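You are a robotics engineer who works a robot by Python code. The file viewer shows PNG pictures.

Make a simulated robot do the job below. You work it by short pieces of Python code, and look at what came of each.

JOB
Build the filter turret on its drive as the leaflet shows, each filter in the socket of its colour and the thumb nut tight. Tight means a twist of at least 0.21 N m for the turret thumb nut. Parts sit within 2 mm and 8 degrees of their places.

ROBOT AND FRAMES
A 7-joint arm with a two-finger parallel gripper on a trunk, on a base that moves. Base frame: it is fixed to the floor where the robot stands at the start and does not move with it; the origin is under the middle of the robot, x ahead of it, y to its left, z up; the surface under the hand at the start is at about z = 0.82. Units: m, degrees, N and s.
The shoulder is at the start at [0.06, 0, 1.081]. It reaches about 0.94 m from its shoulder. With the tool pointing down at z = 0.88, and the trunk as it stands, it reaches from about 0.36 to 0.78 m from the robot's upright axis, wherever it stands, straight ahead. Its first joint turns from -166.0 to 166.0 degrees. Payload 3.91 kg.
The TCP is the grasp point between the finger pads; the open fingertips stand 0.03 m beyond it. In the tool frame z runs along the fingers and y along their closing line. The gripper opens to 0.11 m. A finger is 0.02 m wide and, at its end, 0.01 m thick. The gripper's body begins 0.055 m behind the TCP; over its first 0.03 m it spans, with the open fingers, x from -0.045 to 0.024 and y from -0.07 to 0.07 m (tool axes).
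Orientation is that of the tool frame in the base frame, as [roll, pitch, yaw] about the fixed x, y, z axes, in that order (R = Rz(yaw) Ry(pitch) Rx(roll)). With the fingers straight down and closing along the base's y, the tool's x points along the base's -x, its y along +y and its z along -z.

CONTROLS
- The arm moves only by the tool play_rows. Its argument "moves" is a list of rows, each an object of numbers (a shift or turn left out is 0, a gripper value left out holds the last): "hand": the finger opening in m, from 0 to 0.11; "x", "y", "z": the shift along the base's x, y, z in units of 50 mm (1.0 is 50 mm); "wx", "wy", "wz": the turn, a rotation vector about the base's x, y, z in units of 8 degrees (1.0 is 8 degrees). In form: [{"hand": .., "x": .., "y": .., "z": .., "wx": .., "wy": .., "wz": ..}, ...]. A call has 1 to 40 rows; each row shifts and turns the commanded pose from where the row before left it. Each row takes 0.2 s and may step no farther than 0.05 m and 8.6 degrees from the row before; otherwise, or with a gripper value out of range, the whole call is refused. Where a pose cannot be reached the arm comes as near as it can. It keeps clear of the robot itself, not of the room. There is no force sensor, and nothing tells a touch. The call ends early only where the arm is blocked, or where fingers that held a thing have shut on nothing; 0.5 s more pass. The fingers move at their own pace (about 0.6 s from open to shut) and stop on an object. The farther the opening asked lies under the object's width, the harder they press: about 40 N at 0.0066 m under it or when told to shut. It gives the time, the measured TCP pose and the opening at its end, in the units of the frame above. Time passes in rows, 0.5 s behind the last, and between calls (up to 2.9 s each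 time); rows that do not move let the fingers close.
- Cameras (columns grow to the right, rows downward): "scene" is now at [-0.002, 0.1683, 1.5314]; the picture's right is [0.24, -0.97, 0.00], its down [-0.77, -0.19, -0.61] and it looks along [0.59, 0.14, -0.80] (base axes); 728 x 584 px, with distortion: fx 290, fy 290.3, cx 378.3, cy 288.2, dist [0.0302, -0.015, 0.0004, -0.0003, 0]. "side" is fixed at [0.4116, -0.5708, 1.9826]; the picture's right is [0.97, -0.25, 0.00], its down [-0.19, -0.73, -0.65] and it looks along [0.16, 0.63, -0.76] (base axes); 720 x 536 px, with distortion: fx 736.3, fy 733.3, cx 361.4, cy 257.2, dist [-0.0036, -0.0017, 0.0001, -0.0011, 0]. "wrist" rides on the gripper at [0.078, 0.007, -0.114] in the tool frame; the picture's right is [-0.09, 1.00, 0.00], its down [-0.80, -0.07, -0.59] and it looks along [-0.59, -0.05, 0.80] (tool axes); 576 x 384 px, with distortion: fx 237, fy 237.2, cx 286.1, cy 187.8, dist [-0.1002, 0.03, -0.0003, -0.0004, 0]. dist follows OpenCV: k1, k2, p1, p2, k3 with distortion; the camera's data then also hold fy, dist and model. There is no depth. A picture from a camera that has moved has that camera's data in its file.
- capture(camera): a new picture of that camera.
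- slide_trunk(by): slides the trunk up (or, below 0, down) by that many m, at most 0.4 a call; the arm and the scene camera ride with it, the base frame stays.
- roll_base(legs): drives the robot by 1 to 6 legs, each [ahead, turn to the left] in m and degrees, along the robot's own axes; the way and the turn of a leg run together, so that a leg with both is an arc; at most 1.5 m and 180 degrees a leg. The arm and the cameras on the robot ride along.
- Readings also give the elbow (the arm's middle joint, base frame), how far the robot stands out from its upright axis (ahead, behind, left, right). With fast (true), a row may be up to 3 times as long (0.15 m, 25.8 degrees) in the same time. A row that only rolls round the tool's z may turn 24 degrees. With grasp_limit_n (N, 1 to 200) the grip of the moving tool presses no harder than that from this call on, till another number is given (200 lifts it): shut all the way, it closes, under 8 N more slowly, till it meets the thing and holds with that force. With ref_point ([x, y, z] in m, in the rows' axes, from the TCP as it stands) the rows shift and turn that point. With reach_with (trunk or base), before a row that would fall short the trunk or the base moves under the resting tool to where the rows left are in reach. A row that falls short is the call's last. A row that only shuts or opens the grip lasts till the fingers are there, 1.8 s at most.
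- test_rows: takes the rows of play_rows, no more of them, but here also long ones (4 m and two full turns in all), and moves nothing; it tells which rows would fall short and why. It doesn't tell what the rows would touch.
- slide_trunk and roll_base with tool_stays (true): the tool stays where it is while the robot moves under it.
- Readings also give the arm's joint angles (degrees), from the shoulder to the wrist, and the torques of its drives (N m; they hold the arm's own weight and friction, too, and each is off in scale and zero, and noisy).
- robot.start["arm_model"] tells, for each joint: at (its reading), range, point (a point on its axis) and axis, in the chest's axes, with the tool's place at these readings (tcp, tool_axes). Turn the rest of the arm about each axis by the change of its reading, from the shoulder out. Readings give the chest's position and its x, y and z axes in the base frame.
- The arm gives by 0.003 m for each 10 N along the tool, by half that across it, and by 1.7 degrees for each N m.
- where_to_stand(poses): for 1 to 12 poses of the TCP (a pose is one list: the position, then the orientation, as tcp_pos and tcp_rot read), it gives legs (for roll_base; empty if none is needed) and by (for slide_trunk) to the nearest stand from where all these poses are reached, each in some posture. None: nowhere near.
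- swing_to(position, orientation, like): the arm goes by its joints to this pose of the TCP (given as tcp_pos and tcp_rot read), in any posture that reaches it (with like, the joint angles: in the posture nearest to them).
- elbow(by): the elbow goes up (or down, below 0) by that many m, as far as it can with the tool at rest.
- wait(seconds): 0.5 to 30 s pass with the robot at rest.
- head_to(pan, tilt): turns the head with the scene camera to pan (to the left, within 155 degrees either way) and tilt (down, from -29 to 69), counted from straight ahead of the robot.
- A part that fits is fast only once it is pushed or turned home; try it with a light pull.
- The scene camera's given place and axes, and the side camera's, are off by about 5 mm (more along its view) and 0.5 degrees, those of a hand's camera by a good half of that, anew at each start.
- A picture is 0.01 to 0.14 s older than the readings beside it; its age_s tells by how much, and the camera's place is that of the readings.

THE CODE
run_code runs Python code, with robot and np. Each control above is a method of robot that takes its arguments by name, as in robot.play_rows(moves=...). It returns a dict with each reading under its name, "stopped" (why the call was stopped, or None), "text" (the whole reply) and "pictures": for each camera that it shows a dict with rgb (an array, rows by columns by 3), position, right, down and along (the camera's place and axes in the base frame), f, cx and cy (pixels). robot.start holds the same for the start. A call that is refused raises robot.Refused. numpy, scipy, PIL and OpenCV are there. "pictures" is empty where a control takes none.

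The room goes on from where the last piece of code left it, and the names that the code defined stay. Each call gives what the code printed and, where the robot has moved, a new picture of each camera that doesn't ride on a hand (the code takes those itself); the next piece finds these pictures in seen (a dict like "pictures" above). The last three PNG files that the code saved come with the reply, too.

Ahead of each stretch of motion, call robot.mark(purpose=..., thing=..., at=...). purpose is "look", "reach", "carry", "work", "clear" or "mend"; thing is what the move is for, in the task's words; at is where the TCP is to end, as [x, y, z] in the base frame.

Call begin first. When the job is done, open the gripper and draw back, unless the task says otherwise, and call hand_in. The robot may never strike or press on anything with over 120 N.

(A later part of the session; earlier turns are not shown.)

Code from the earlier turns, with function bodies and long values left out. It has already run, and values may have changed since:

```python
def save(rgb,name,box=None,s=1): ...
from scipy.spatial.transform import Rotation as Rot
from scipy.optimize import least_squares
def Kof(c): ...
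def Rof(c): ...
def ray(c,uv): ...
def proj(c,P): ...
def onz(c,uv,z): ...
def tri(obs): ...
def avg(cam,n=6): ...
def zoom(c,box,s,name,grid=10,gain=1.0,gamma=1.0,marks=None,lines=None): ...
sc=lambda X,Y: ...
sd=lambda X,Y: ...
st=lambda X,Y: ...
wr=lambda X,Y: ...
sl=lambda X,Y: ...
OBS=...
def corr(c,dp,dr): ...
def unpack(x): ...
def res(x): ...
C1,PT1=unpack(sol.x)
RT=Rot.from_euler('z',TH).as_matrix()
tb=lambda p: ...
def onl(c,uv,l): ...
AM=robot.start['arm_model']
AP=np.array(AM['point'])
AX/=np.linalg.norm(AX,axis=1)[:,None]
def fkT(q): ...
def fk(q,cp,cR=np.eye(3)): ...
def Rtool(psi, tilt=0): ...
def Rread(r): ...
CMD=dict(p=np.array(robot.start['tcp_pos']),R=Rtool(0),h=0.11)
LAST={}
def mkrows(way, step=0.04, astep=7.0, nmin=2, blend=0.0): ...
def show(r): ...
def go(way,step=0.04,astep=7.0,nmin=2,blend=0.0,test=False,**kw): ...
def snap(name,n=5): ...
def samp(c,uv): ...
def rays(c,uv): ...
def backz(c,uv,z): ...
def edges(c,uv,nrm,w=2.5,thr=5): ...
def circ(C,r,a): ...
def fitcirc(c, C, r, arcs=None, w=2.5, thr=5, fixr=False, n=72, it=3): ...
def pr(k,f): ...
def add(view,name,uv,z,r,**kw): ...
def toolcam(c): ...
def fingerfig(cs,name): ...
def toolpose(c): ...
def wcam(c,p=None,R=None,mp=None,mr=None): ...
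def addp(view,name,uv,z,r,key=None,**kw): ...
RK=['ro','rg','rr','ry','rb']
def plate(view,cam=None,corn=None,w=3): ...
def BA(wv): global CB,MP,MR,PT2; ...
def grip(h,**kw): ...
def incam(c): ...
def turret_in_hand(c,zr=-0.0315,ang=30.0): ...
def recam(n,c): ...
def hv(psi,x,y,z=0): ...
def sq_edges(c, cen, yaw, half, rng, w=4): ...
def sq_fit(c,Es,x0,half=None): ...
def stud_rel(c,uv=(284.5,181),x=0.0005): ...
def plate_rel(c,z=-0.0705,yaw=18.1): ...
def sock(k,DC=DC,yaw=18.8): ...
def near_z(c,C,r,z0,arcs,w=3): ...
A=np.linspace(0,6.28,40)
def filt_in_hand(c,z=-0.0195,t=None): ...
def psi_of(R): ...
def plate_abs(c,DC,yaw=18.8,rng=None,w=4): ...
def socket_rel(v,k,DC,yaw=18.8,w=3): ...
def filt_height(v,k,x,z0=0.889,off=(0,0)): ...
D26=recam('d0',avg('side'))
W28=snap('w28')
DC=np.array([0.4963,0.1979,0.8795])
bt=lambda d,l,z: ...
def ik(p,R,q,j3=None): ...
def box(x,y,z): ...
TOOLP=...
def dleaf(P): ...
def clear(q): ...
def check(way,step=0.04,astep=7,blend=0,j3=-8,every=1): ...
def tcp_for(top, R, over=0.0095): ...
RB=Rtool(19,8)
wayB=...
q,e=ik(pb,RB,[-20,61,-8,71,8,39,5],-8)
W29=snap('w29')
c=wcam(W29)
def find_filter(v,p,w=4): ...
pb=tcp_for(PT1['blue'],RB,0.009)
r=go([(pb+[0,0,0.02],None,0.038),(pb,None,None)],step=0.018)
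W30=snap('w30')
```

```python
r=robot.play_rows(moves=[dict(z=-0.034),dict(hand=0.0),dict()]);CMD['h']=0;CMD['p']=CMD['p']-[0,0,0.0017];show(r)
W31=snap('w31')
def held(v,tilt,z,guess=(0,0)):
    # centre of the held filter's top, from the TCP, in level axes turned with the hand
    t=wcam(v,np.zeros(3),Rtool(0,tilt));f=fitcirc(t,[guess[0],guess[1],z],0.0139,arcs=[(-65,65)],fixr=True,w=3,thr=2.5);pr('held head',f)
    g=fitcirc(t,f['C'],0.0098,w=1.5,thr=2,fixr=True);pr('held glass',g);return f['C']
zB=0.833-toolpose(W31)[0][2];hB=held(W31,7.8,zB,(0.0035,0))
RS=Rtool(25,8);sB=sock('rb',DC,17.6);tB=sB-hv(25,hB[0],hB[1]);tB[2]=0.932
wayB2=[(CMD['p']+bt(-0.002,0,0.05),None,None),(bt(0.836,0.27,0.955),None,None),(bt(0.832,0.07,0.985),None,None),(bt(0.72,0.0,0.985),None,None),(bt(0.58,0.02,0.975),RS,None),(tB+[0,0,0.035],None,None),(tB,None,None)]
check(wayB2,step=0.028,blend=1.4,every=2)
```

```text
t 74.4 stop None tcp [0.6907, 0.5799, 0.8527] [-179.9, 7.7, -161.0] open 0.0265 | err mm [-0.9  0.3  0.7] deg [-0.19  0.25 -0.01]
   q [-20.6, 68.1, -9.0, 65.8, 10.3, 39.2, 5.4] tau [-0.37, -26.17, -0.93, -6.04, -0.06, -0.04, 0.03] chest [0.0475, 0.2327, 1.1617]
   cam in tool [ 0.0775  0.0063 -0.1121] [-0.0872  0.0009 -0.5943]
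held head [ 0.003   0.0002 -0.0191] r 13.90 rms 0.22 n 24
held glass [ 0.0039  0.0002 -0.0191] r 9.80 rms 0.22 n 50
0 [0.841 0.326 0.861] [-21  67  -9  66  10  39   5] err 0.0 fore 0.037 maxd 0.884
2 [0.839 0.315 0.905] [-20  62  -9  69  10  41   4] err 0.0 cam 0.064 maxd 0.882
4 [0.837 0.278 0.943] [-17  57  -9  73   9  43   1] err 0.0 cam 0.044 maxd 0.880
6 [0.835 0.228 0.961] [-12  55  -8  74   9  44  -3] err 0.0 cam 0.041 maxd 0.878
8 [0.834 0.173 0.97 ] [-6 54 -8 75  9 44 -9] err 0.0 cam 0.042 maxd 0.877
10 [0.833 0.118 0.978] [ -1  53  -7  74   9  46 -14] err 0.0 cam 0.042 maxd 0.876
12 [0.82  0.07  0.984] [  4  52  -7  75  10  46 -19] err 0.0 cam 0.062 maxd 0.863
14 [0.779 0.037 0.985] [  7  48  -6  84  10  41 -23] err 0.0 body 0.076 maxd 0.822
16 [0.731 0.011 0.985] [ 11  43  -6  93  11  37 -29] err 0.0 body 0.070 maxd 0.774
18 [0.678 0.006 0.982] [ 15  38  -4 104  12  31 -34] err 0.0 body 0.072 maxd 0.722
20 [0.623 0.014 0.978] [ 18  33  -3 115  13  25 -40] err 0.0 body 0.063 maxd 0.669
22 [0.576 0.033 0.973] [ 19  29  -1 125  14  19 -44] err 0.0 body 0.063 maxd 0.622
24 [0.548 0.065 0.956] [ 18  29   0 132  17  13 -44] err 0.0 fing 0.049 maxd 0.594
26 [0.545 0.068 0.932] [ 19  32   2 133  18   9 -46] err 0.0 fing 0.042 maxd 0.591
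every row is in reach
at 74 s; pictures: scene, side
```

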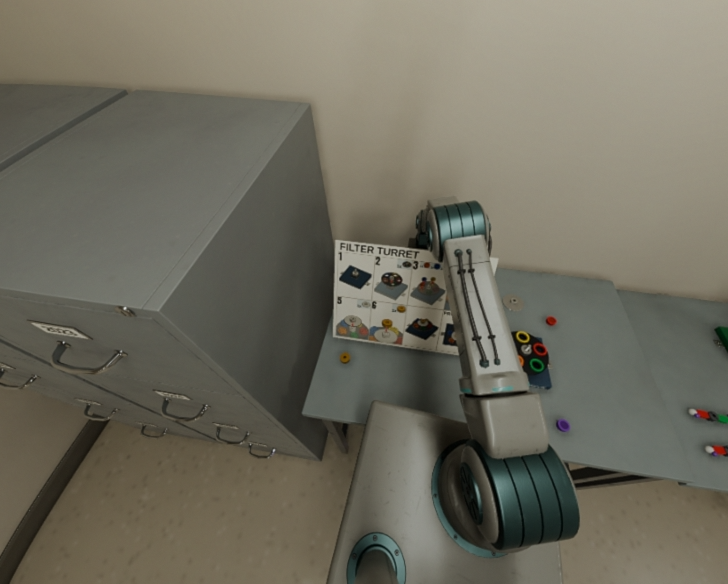

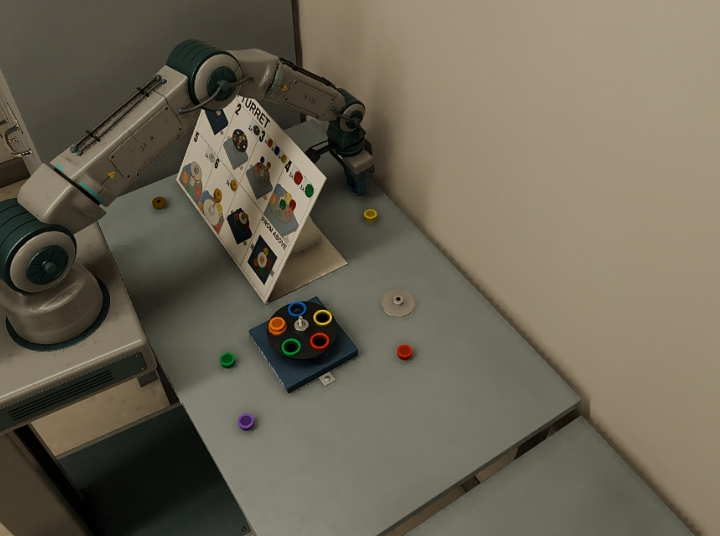

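```python
RS=Rtool(15,8);tB=sB-hv(15,hB[0]+0.0003,hB[1]);tB[2]=0.932
wayB2=[(CMD['p']+bt(-0.002,0,0.05),None,None),(bt(0.836,0.27,0.955),None,None),(bt(0.832,0.07,0.985),None,None),(bt(0.72,0.005,0.985),None,None),(bt(0.59,0.02,0.98),RS,None),(tB+[0,0,0.04],None,None),(tB,None,None)]
robot.mark(purpose='carry',thing='blue filter',at=[tB[0],tB[1],0.911])
r=go(wayB2,step=0.024,blend=1.5)
W32=snap('w32');hB2=held(W32,7.8,zB,(0.0035,0))
s=socket_rel(W32,'rb',DC,17.6);x=plate_abs(wcam(W32),DC);print(sock('rb',np.r_[x[:2],0.8795],17.6))
_=zoom(W32,(190,60,390,220),6,'a.png',20,1.5,0.8)
```

```text
t 81.0 stop None tcp [0.4917, 0.2406, 0.9332] [179.8, 7.9, -165.0] open 0.0265 | err mm [-1.8 -0.3  1.2] deg [0.17 0.15 0.03]
   q [18.0, 31.7, 1.4, 133.2, 13.2, 7.9, -30.5] tau [-0.17, -16.62, 0.61, -3.01, -0.05, -0.1, 0.07] chest [0.0476, 0.2326, 1.1617]
   cam in tool [ 0.0761  0.0071 -0.1124] [-0.0888  0.0021 -0.59  ]
held head [ 0.003  -0.0001 -0.0191] r 13.90 rms 0.28 n 26
held glass [ 0.0038  0.0002 -0.0191] r 9.80 rms 0.14 n 47
rb inner [0.4962 0.2424 0.8784] r 12.50 rms 0.16 n 27
rb outer [0.4959 0.2427 0.8754] r 17.00 rms 0.29 n 19
tool [0.4926 0.2405 0.9326] cmd [0.4935 0.2409 0.932 ]
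plate [0.4968 0.1984] yaw 18.89 ring z 0.8790 med 0.08 [(0, 21), (1, 27), (2, 12), (3, 44)]
[0.4971 0.2424 0.8795]
at 81 s; pictures: scene, side, a.png
```

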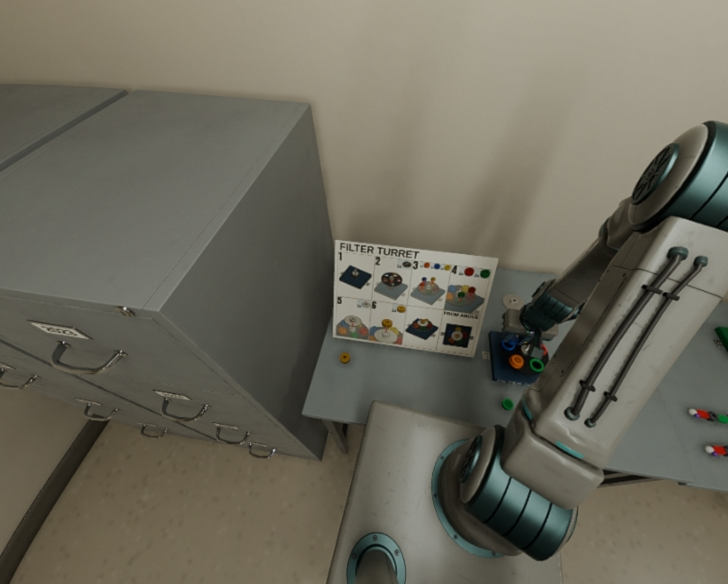

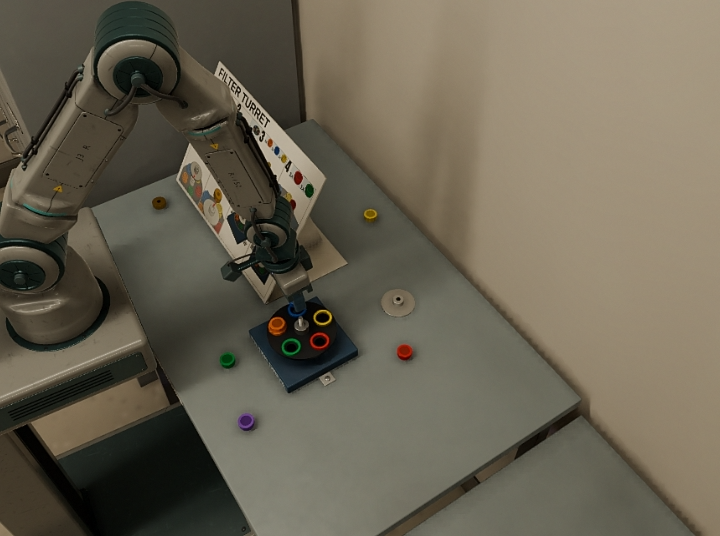

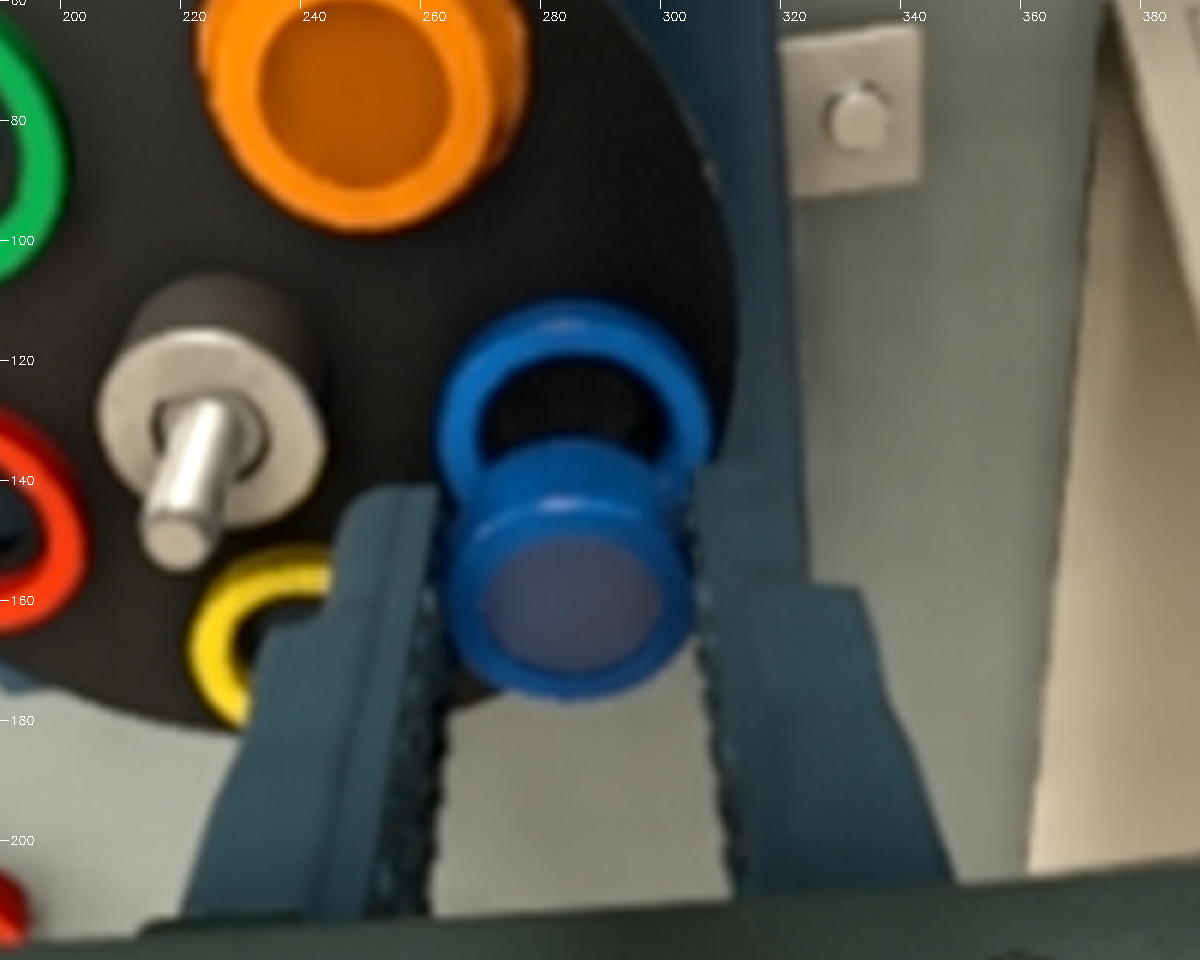

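```python
b=CMD['p']+[0.0005,0.0010,0]
r=go([((b[0],b[1],0.922),None,None),((b[0],b[1],0.9100),None,None)],step=0.005)
W33=snap('w33');held(W33,7.8,zB,(0.0035,0));x=plate_abs(wcam(W33),DC);print('tcp over ring',toolpose(W33)[0][2]-x[3]-0.0416)
_=zoom(W33,(235,110,335,200),10,'a.png',10,1.5,0.8)
```

```text
t 82.5 stop None tcp [0.4917, 0.2408, 0.9127] [179.9, 7.9, -165.0] open 0.0265 | err mm [-2.3 -1.1  2.7] deg [0.07 0.12 0.01]
   q [18.7, 35.3, 2.4, 132.7, 13.2, 4.7, -30.6] tau [-0.4, -15.37, 0.41, -2.81, -0.09, -0.06, 0.11] chest [0.0475, 0.2325, 1.1618]
   cam in tool [ 0.0749  0.0072 -0.1133] [-0.0892  0.0007 -0.5917]
held head [ 0.0038  0.0002 -0.0191] r 13.90 rms 0.23 n 22
held glass [ 0.0039  0.0002 -0.0191] r 9.80 rms 0.20 n 52
plate [0.4969 0.1977] yaw 18.81 ring z 0.8807 med 0.05 [(0, 23), (1, 22), (2, 14), (3, 41)]
tcp over ring 0.03205179796844401
at 83 s; pictures: scene, side, a.png
```

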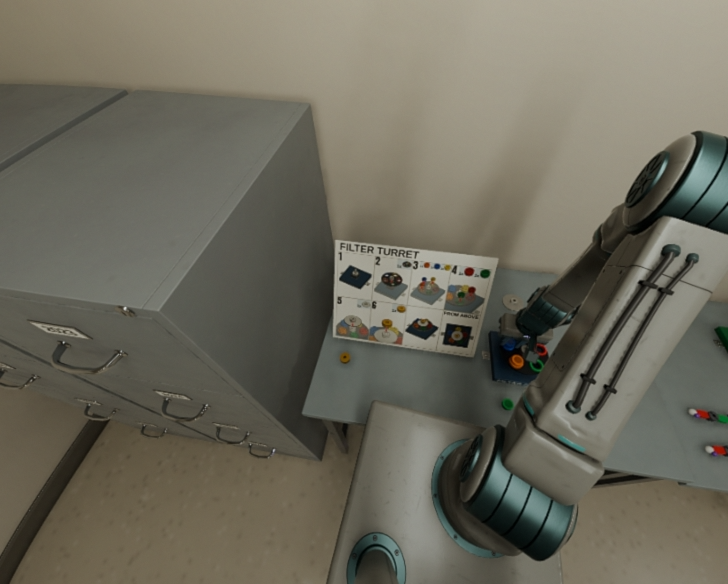

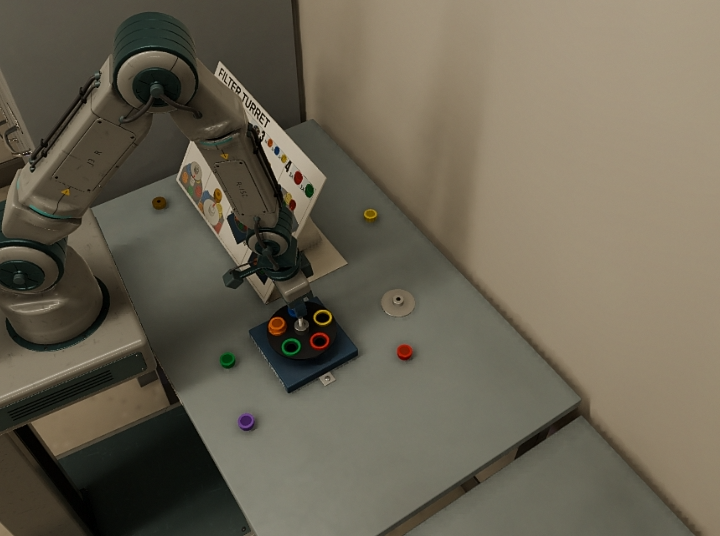

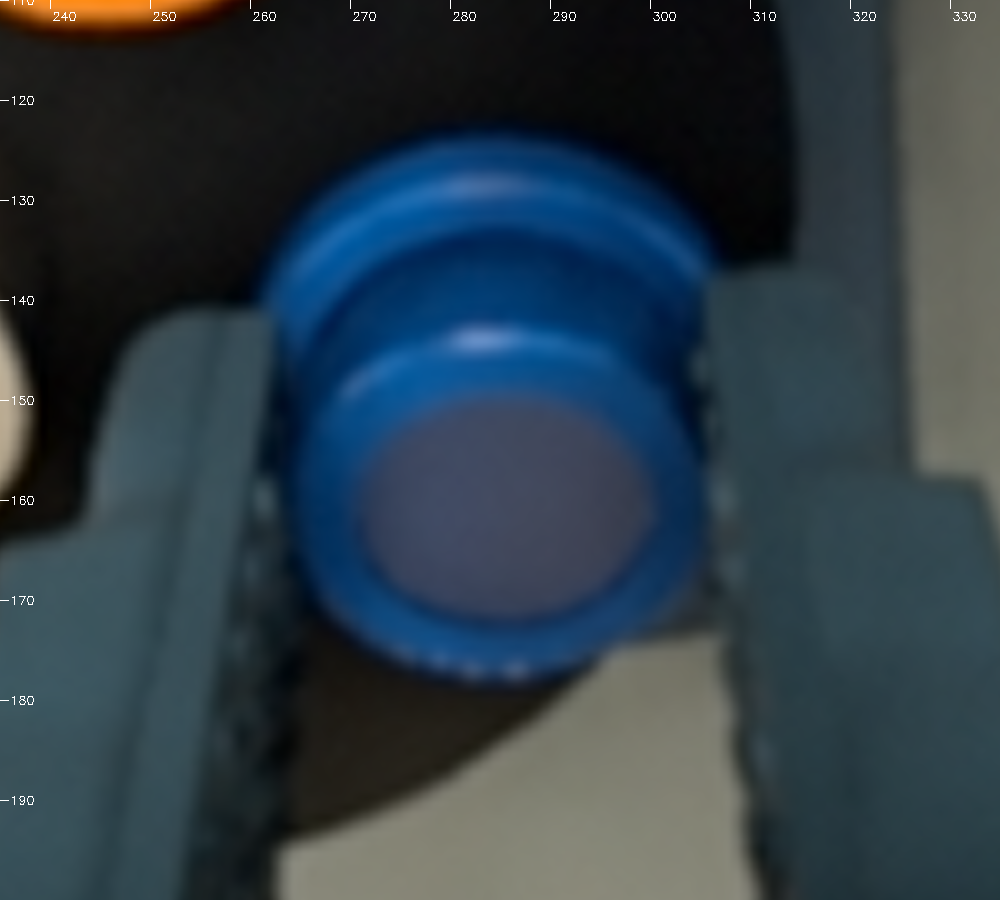

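```python
robot.mark(purpose='clear',thing='blue filter',at=[b[0],b[1],0.97])
r=grip(0.034)
r=go([((b[0],b[1],0.935),None,None),((b[0],b[1]-0.004,0.97),None,0.042)],step=0.03)
W34=snap('w34');x=plate_abs(wcam(W34),DC)
def turret_state(v,filled,yaw=17.6,keys=RK):
    c=wcam(v);x=plate_abs(c,DC);zr=x[3]+0.0416;C0=np.r_[x[:2],zr]
    try: f=fitcirc(c,C0+[0,0,0.0095],0.0131,fixr=True);print('hub off',(f['C']-C0)[:2]*1000,f['n'])
    except Exception as e: pass
    for k in keys:
        try:
            if k in filled: f=fitcirc(c,sock(k,C0,yaw)+[0,0,0.009],0.0098,w=2.5,thr=3,fixr=True)
            else: f=fitcirc(c,sock(k,C0,yaw),0.017,arcs=[(-100,100)],fixr=True)
            d=f['C']-C0;print(k,'filled' if k in filled else 'empty','off mm',np.round((f['C']-sock(k,C0,yaw))[:2]*1000,2),'R %.1f'%(np.linalg.norm(d[:2])*1000),'yaw %.1f'%(np.degrees(np.arctan2(d[1],d[0]))%72),'rms %.2f'%f['rms'],f['n'])
        except Exception as e: print(k,'not seen')
turret_state(W34,['ro','rb'])
_=zoom(W34,(150,20,390,220),5,'a.png',20,1.5,0.8)
D34=recam('d0',avg('side'));_=zoom(D34,(255,290,345,365),12,'b.png',10,1.6,0.8)
```

```text
t 83.2 stop None tcp [0.4924, 0.2419, 0.9103] [180.0, 7.9, -165.0] open 0.0343 | err mm [-1.6  0.   0.3] deg [-0.03  0.1   0.  ]
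   q [18.6, 35.5, 2.4, 132.7, 13.2, 4.5, -30.6] tau [0.42, -16.28, 1.04, -3.05, -0.06, -0.1, -0.01] chest [0.0474, 0.2325, 1.1617]
t 84.6 stop None tcp [0.4933, 0.2388, 0.9711] [179.9, 7.9, -165.0] open 0.0422 | err mm [-0.7  0.9  1.1] deg [0.07 0.12 0.01]
   q [16.0, 25.7, -1.0, 133.1, 12.0, 13.9, -29.0] tau [-0.17, -14.97, 0.32, -4.12, -0.05, -0.07, 0.08] chest [0.0475, 0.2326, 1.1617]
   cam in tool [ 0.0767  0.0088 -0.1118] [-0.0902  0.0004 -0.5926]
plate [0.4974 0.1984] yaw 18.82 ring z 0.8789 med 0.11 [(0, 13), (1, 31), (2, 29), (3, 43)]
plate [0.4974 0.1984] yaw 18.82 ring z 0.8789 med 0.11 [(0, 13), (1, 31), (2, 29), (3, 43)]
hub off [-0.5831 -0.1214] 61
ro filled off mm [-0.37 -0.01] R 44.3 yaw 17.8 rms 0.19 72
rg empty off mm [-0.57 -0.15] R 44.5 yaw 17.1 rms 0.05 41
rr empty off mm [-0.37 -0.4 ] R 44.1 yaw 16.9 rms 0.29 33
ry empty off mm [-0.07 -0.63] R 43.7 yaw 16.8 rms 0.27 26
rb filled off mm [ 0.34 -0.12] R 43.9 yaw 17.2 rms 0.21 72
at 85 s; pictures: scene, side, a.png, b.png
```

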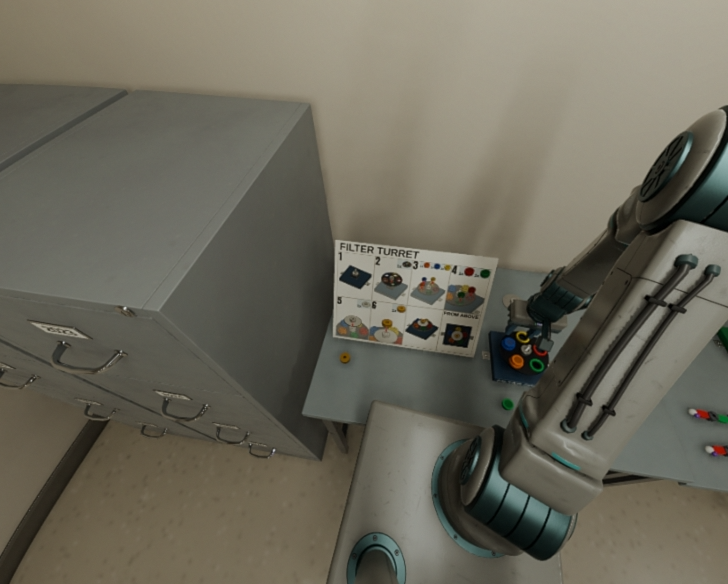

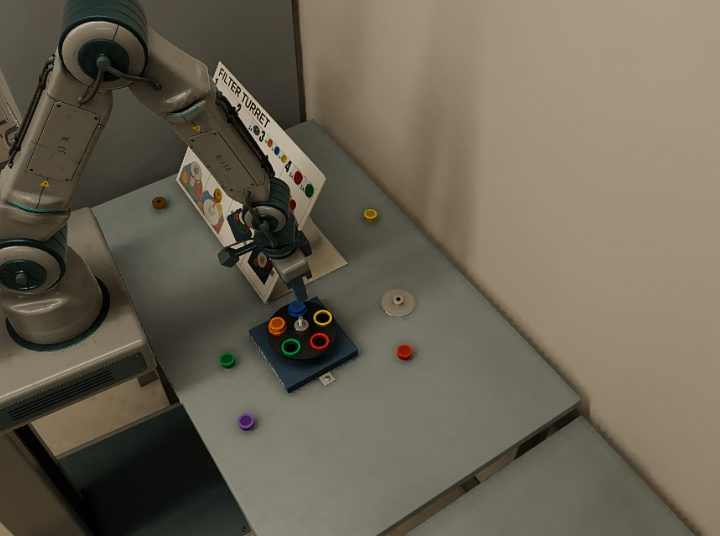

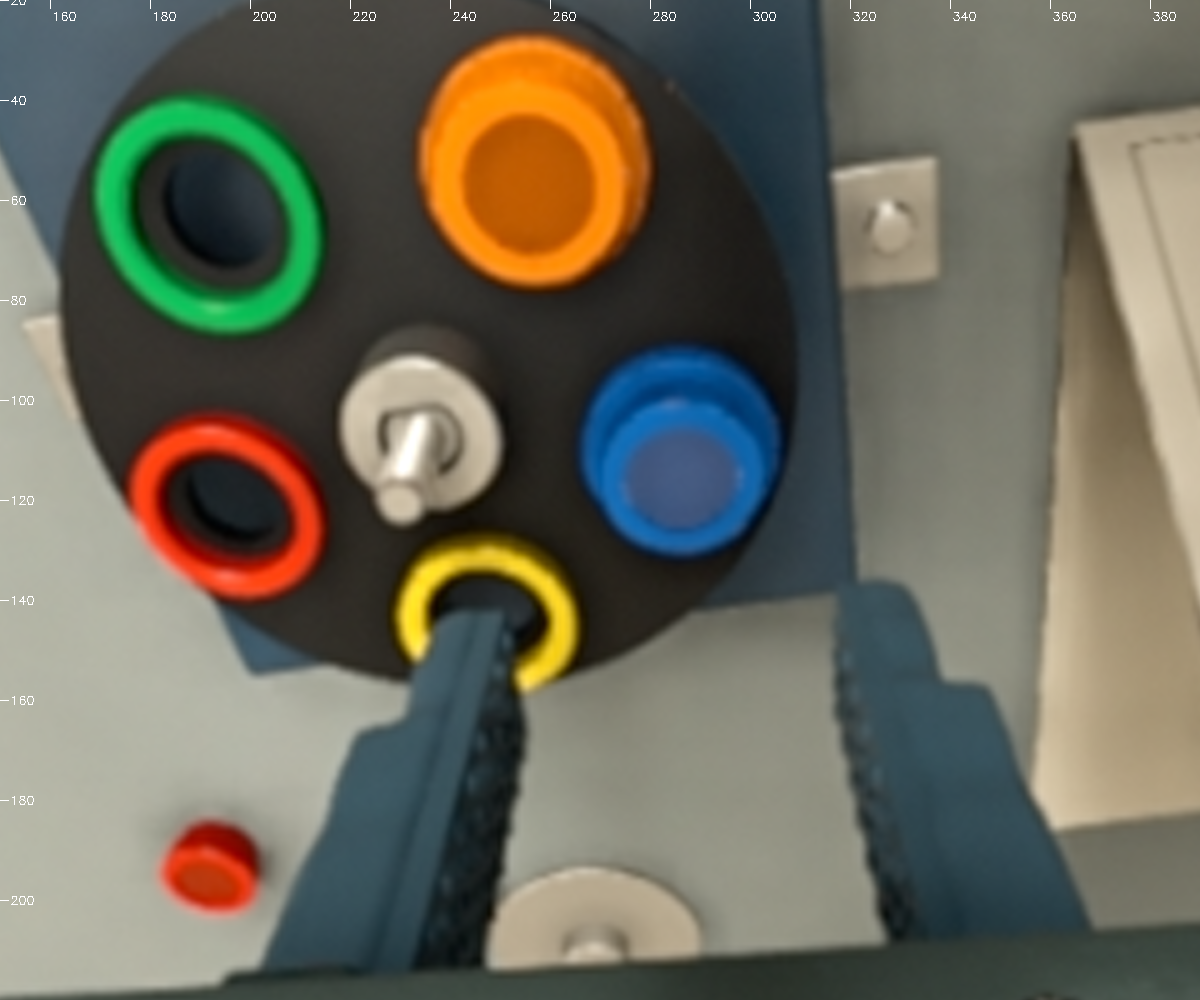

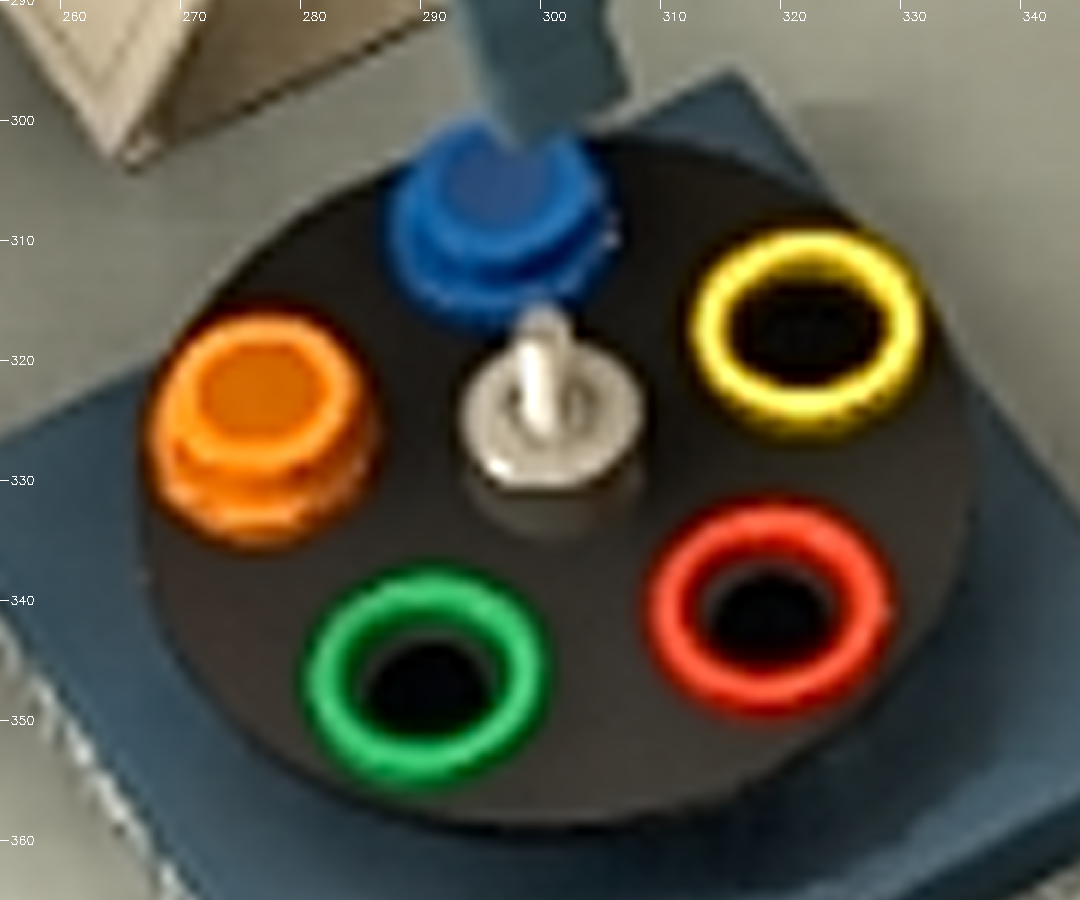

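```python
RY=Rtool(15,0);py=tcp_for(PT1['yellow'],RY,0.010)
wayY=[(bt(0.60,0.02,0.98),Rtool(15,6),None),(bt(0.72,0.005,0.975),Rtool(15,3),None),(bt(0.818,0.06,0.955),RY,None),(py+bt(0,-0.02,0.065),None,None),(py+[0,0,0.035],None,None)]
check(wayY+[(py,None,None)],step=0.035,blend=1.2)
```

```text
0 [0.552 0.059 0.971] [ 16  27  -2 131  12  15 -29] err 0.0 fing 0.055 maxd 0.598
1 [0.572 0.043 0.975] [ 16  28  -3 126  11  19 -30] err 0.0 body 0.053 maxd 0.619
2 [0.6   0.027 0.978] [ 15  31  -4 119  11  24 -29] err 0.0 body 0.055 maxd 0.648
3 [0.631 0.017 0.978] [ 14  34  -6 112  10  29 -28] err 0.0 body 0.062 maxd 0.679
4 [0.663 0.012 0.977] [ 12  38  -6 105  10  33 -26] err 0.0 body 0.064 maxd 0.713
5 [0.696 0.01  0.976] [ 11  42  -7  98   9  38 -24] err 0.0 body 0.066 maxd 0.747
6 [0.727 0.014 0.972] [  9  46  -7  90   9  42 -22] err 0.0 body 0.067 maxd 0.780
7 [0.757 0.026 0.967] [  7  50  -8  83   9  46 -19] err 0.0 body 0.077 maxd 0.811
8 [0.785 0.042 0.962] [  5  54  -8  76   9  50 -16] err 0.0 cam 0.076 maxd 0.840
9 [0.806 0.063 0.955] [  3  57  -8  70   9  53 -14] err 0.0 cam 0.064 maxd 0.862
10 [0.817 0.089 0.948] [  1  58  -8  68   9  54 -11] err 0.0 cam 0.053 maxd 0.873
11 [0.82  0.121 0.94 ] [-2 59 -8 69  9 53 -8] err 0.0 cam 0.046 maxd 0.875
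12 [0.82  0.154 0.933] [-5 59 -8 70  9 52 -6] err 0.0 cam 0.045 maxd 0.876
13 [0.821 0.185 0.924] [-8 60 -8 70  9 51 -3] err 0.0 cam 0.048 maxd 0.877
14 [0.822 0.212 0.908] [-10  61  -8  69   9  50  -1] err 0.0 cam 0.056 maxd 0.877
15 [0.822 0.23  0.885] [-12  64  -8  68  10  48   1] err 0.0 fore 0.061 maxd 0.878
16 [0.822 0.235 0.862] [-12  66  -8  67  10  47   1] err 0.0 fore 0.047 maxd 0.878
17 [0.822 0.235 0.853] [-12  67  -8  67  10  46   1] err 0.0 fore 0.041 maxd 0.878
every row is in reach
at 85 s; pictures: scene, side
```

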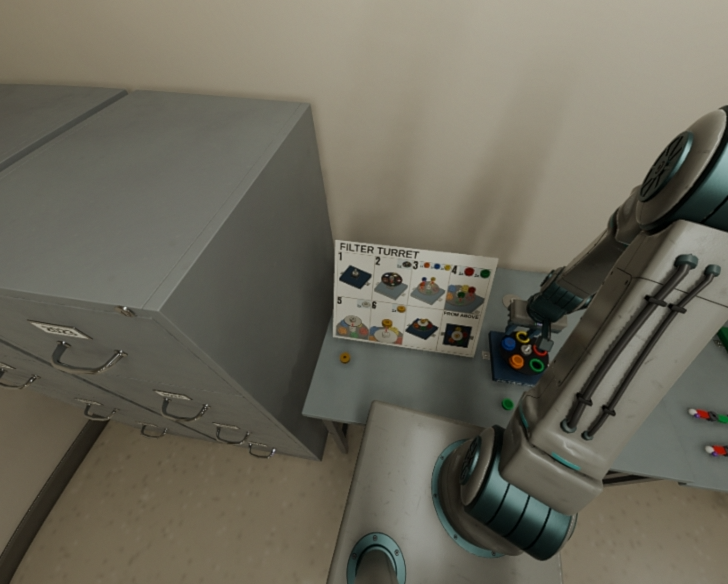

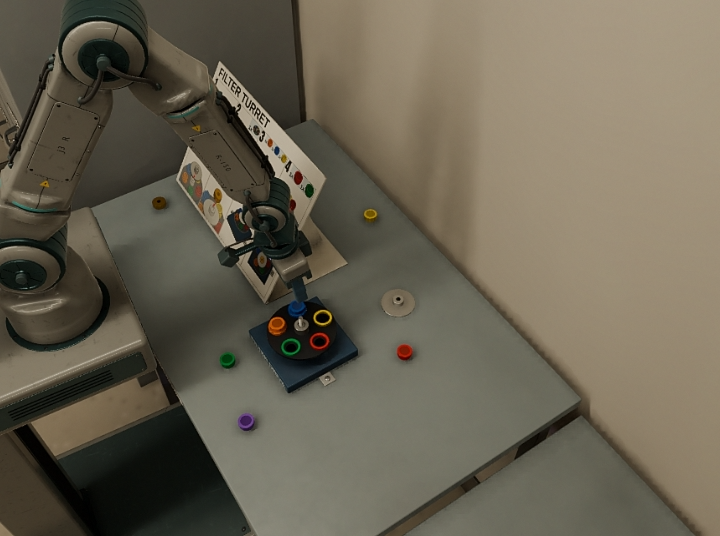

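```python
robot.mark(purpose='reach',thing='yellow filter',at=[float(v) for v in py])
CMD['p']=CMD['p']+[0,0.0003,0.0006]
r=go(wayY+[(py,None,None)],step=0.033,blend=1.1)
W35=snap('w35');d=find_filter(W35,PT1['yellow'])-toolpose(W35)[0];print(d)
if np.abs(d[:2]).max()<0.002 and not r['stopped']:
    r=robot.play_rows(moves=[dict(hand=0.0),dict()]);CMD['h']=0;show(r)
    W36=snap('w36');zY=0.833-toolpose(W36)[0][2];hY=held(W36,0,zY)
    _=zoom(W36,(235,110,335,200),8,'a.png',10,1.5,0.8)
```

```text
t 88.9 stop None tcp [0.7007, 0.4872, 0.8531] [179.9, 0.0, -165.0] open 0.0422 | err mm [-1.6  0.2  0.1] deg [0.1  0.03 0.  ]
   q [-11.7, 67.0, -7.6, 67.4, 9.9, 46.1, 1.1] tau [-0.13, -25.84, -0.81, -6.39, -0.08, 0.04, 0.1] chest [0.0476, 0.2327, 1.1612]
   cam in tool [ 0.0764  0.0064 -0.1134] [-0.0874 -0.0006 -0.593 ]
head [0.7026 0.4875 0.833 ] r 13.90 rms 0.22 n 41
glass [0.7028 0.4877 0.833 ] r 9.85 rms 0.13 n 72
free r [0.7027 0.4875 0.833 ] r 13.88 rms 0.21 n 41
[ 0.001   0.0006 -0.02  ]
t 89.7 stop None tcp [0.7014, 0.4856, 0.854] [179.9, 0.0, -165.0] open 0.0264 | err mm [-0.9 -1.4  1. ] deg [0.1  0.03 0.  ]
   q [-11.7, 67.0, -7.6, 67.4, 9.9, 46.2, 1.0] tau [-0.18, -26.01, -0.57, -6.31, -0.06, 0.14, 0.05] chest [0.0475, 0.2327, 1.1612]
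   cam in tool [ 0.0767  0.0088 -0.1142] [-0.0872 -0.0009 -0.591 ]
held head [ 0.0019 -0.0001 -0.0212] r 13.90 rms 0.16 n 24
held glass [ 0.0019  0.0001 -0.0212] r 9.80 rms 0.20 n 47
at 90 s; pictures: scene, side, a.png
```

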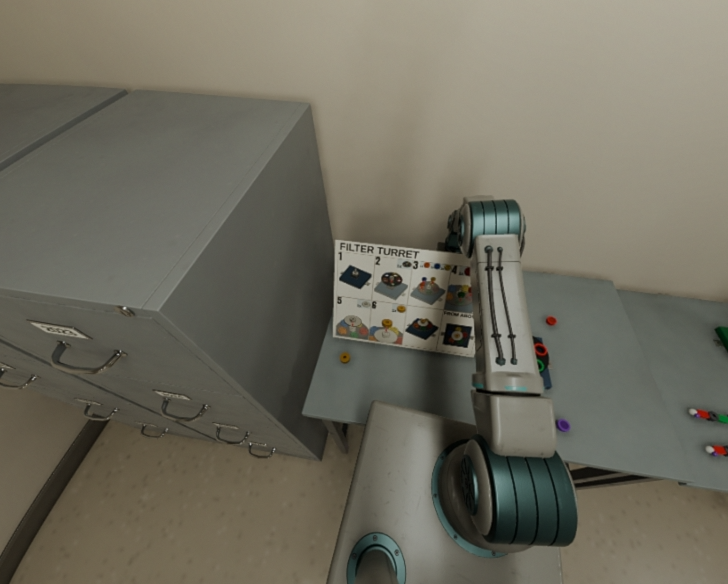

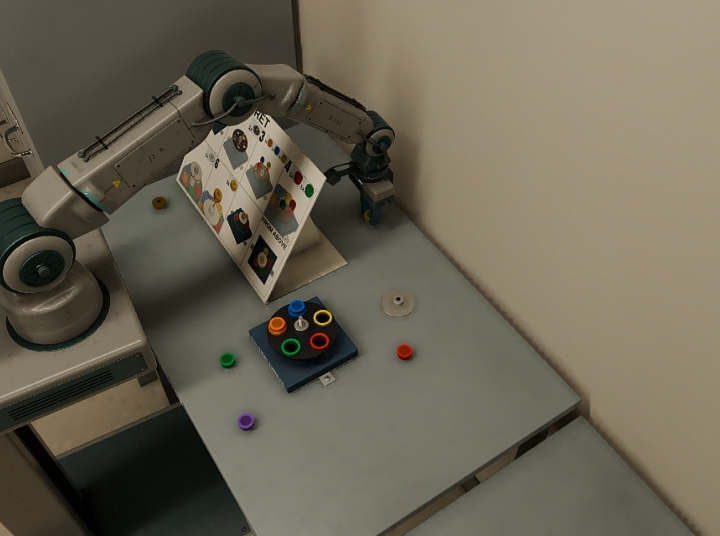

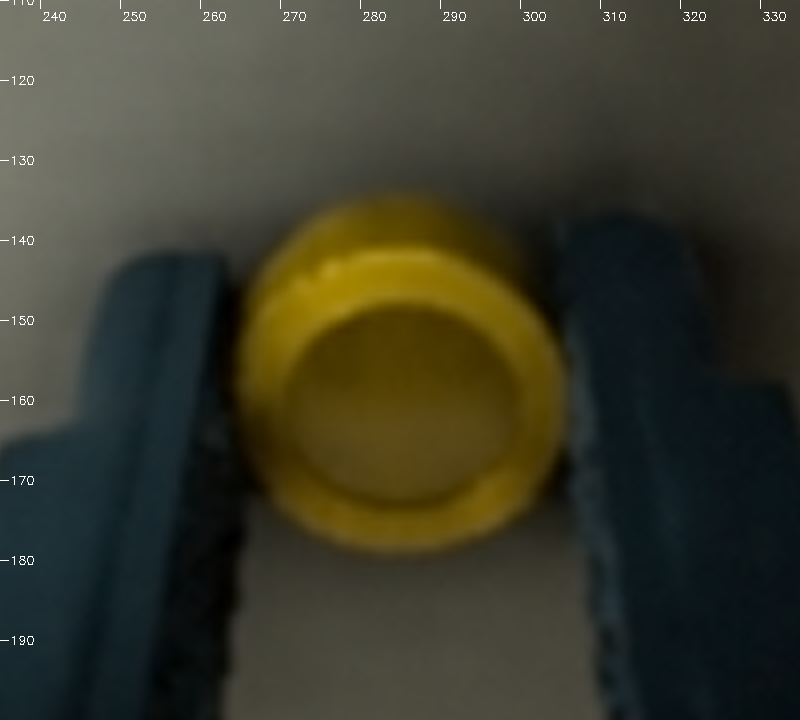

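```python
zY=-0.0203;hY=held(W36,0,zY)
tY=sock('ry',DC,17.1)-hv(15,hY[0],hY[1]);tY[2]=0.930
robot.mark(purpose='carry',thing='yellow filter',at=[tY[0],tY[1],0.910])
CMD['p']=CMD['p']+[-0.0005,0,0]
way=[(CMD['p']+[0,0,0.04],None,None),(py+bt(0,-0.03,0.07),None,None),(bt(0.818,0.06,0.955),None,None),(bt(0.72,0.008,0.965),None,None),(tY+bt(0.01,-0.004,0.035),None,None),(tY+[0,0,0.02],None,None),(tY,None,None)]
r=go(way,step=0.024,blend=1.4)
W37=snap('w37');hY=held(W37,0,zY)
s=socket_rel(W37,'ry',DC,17.1);x=plate_abs(wcam(W37),DC);print(sock('ry',np.r_[x[:2],0.8795],17.1))
print('shift',(s-toolpose(W37)[0]-hv(15,hY[0],hY[1]))[:2])
_=zoom(W37,(190,30,390,200),6,'a.png',20,1.5,0.8)
```

```text
held head [ 0.0012  0.     -0.0203] r 13.90 rms 0.18 n 24
held glass [ 0.0014  0.0001 -0.0203] r 9.80 rms 0.23 n 55
t 94.9 stop None tcp [0.5365, 0.2111, 0.9301] [179.9, 0.0, -165.0] open 0.0264 | err mm [-0.7  0.6  0.1] deg [0.1  0.03 0.  ]
   q [13.8, 37.3, -6.5, 119.5, 10.0, 23.7, -28.9] tau [-0.49, -18.14, -0.06, -4.41, -0.01, 0.06, 0.09] chest [0.0475, 0.2325, 1.162]
   cam in tool [ 0.0774  0.0056 -0.1122] [-0.0873 -0.0003 -0.5921]
held head [ 0.0011  0.0001 -0.0203] r 13.90 rms 0.19 n 24
held glass [ 0.0013  0.0001 -0.0203] r 9.80 rms 0.13 n 71
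ry inner [0.538  0.2111 0.8784] r 12.50 rms 0.26 n 25
ry outer [0.539  0.2111 0.8754] r 17.00 rms 0.30 n 31
tool [0.5369 0.2103 0.9294] cmd [0.5372 0.2105 0.93  ]
plate [0.4966 0.1983] yaw 18.94 ring z 0.8788 med 0.10 [(1, 31), (2, 28), (3, 36)]
[0.5386 0.2112 0.8795]
shift [0.     0.0004]
at 95 s; pictures: scene, side, a.png
```

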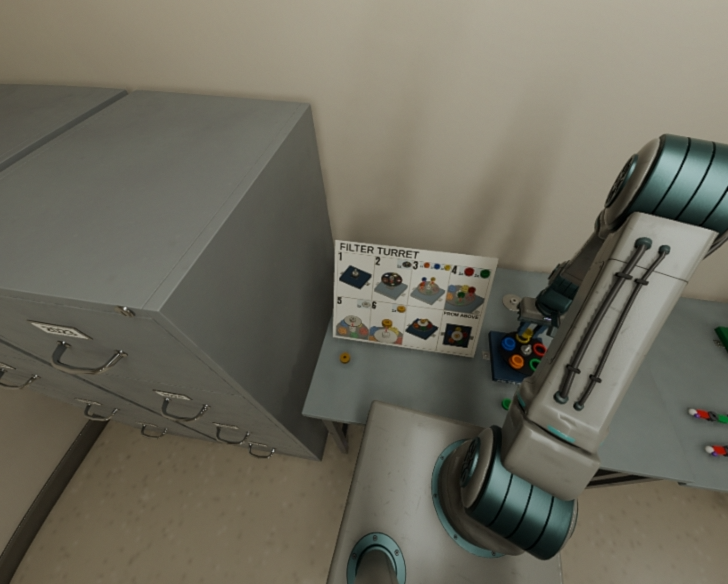

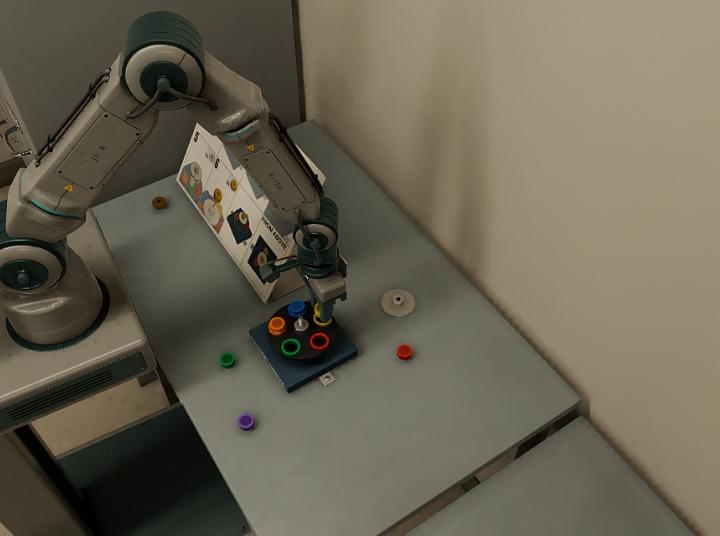

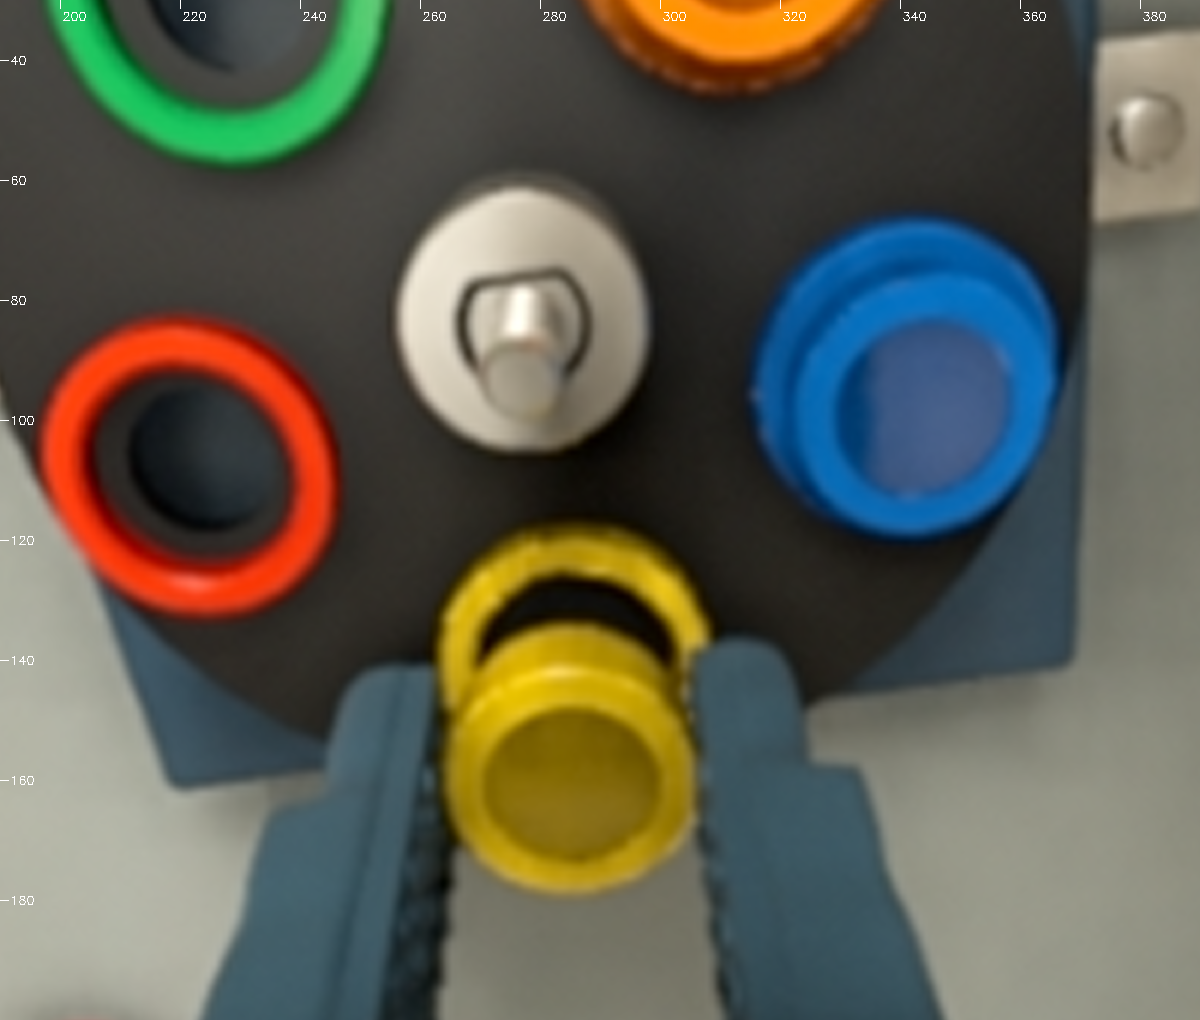

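```python
b=CMD['p']+[0.0004,0.0004,0]
r=go([((b[0],b[1],0.922),None,None),((b[0],b[1],0.9095),None,None)],step=0.005)
W38=snap('w38');held(W38,0,zY);x=plate_abs(wcam(W38),DC);h=toolpose(W38)[0][2]-x[3]-0.0416;print('tcp over ring',h)
assert h<0.0325
robot.mark(purpose='clear',thing='yellow filter',at=[b[0],b[1],0.955])
r=grip(0.035)
r=go([((b[0],b[1],0.93),None,None),((b[0]+0.004,b[1]-0.002,0.955),None,0.042)],step=0.03)
W39=snap('w39');turret_state(W39,['ro','rb','ry'],17.1)
_=zoom(W39,(170,0,400,200),5,'a.png',20,1.3,0.9)
PT1['red']=np.array([0.6746,0.1324,0.833]);pr_=tcp_for(PT1['red'],RY,0.0103)
robot.mark(purpose='reach',thing='red filter',at=[float(v) for v in pr_])
RR=Rtool(5,0)
r=go([((0.63,0.155,0.95),None,None),(pr_+[0,0,0.045],RR,None),(pr_,None,None)],step=0.033,blend=1.0)
W40=snap('w40');d=find_filter(W40,PT1['red'])-toolpose(W40)[0];print(d)
if np.abs(d[:2]).max()<0.002 and not r['stopped']:
    r=robot.play_rows(moves=[dict(hand=0.0),dict()]);CMD['h']=0;show(r)
    W41=snap('w41');zR=0.833-(toolpose(W41)[0][2]+toolpose(W40)[0][2]+CMD['p'][2])/3;hR=held(W41,0,zR)
    _=zoom(W41,(235,110,335,200),6,'b.png',10,1.5,0.8)
```

```text
t 96.4 stop None tcp [0.5381, 0.2112, 0.9111] [179.9, -0.1, -165.1] open 0.0264 | err mm [0.5 0.3 1.6] deg [ 0.07  0.12 -0.1 ]
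   q [14.2, 40.0, -5.8, 119.1, 10.4, 21.5, -29.0] tau [-0.38, -17.71, -0.23, -4.2, -0.09, -0.14, 0.06] chest [0.0473, 0.2325, 1.162]
   cam in tool [ 0.0773  0.0088 -0.1127] [-0.0873 -0.0013 -0.5922]
held head [ 0.0012  0.0001 -0.0203] r 13.90 rms 0.20 n 25
held glass [ 0.0013  0.0001 -0.0203] r 9.80 rms 0.14 n 71
plate [0.4968 0.1986] yaw 18.82 ring z 0.8796 med 0.09 [(1, 29), (2, 26), (3, 33)]
tcp over ring 0.031062372016794598
t 96.9 stop None tcp [0.5375, 0.2118, 0.9093] [180.0, -0.1, -165.0] open 0.0354 | err mm [-0.1  0.9 -0.2] deg [-0.03  0.1   0.  ]
   q [14.2, 40.2, -5.8, 119.0, 10.4, 21.4, -29.0] tau [0.22, -18.36, 0.15, -4.27, 0.0, 0.08, 0.03] chest [0.0474, 0.2325, 1.1619]
t 98.1 stop None tcp [0.5424, 0.21, 0.9547] [179.8, -0.2, -165.0] open 0.0421 | err mm [ 0.8  1.1 -0.3] deg [ 0.14  0.24 -0.  ]
   q [13.1, 34.4, -7.4, 118.6, 9.0, 27.7, -27.9] tau [-0.39, -17.9, -0.47, -4.53, -0.11, 0.21, 0.06] chest [0.0475, 0.2326, 1.1619]
   cam in tool [ 0.0764  0.0092 -0.1135] [-0.0888  0.0016 -0.5932]
plate [0.4969 0.1987] yaw 18.85 ring z 0.8791 med 0.09 [(1, 36), (2, 38), (3, 34)]
hub off [-0.3415  0.0114] 72
ro filled off mm [-0.41 -0.44] R 44.3 yaw 17.8 rms 0.10 37
rg empty off mm [ 0.01 -0.36] R 44.3 yaw 17.4 rms 0.07 25
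rr empty off mm [0.32 0.05] R 44.1 yaw 17.5 rms 0.11 36
ry filled off mm [-0.26  0.46] R 43.9 yaw 17.8 rms 0.16 72
rb filled off mm [-0.9  -0.15] R 43.8 yaw 18.3 rms 0.19 72
t 100.3 stop None tcp [0.6754, 0.1334, 0.8538] [179.8, 0.0, -174.9] open 0.0421 | err mm [0.8 1.  1.1] deg [0.2  0.02 0.1 ]
   q [19.7, 59.9, -9.1, 85.0, 13.8, 36.2, -26.4] tau [-0.5, -24.35, -0.88, -4.78, -0.04, 0.06, 0.06] chest [0.0476, 0.2325, 1.1618]
   cam in tool [ 0.0779  0.0074 -0.112 ] [-0.0863 -0.0002 -0.5913]
head [0.6739 0.1328 0.833 ] r 13.90 rms 0.20 n 41
glass [0.6746 0.1328 0.833 ] r 9.87 rms 0.15 n 71
free r [0.674  0.1328 0.833 ] r 13.84 rms 0.19 n 41
[-0.0014 -0.0006 -0.0199]
t 101.4 stop None tcp [0.6748, 0.1335, 0.853] [179.8, 0.1, -174.7] open 0.0264 | err mm [0.2 1.1 0.3] deg [ 0.21 -0.08  0.3 ]
   q [19.6, 59.8, -9.1, 85.0, 13.8, 36.2, -26.3] tau [0.08, -24.29, -1.09, -5.0, -0.07, 0.05, 0.03] chest [0.0475, 0.2326, 1.1618]
   cam in tool [ 0.0753  0.0075 -0.1141] [-0.0904  0.0013 -0.5903]
held head [-0.0013  0.0001 -0.0199] r 13.90 rms 0.23 n 26
held glass [-0.0007  0.0001 -0.0199] r 9.80 rms 0.20 n 57
at 101 s; pictures: scene, side, a.png, b.png
```

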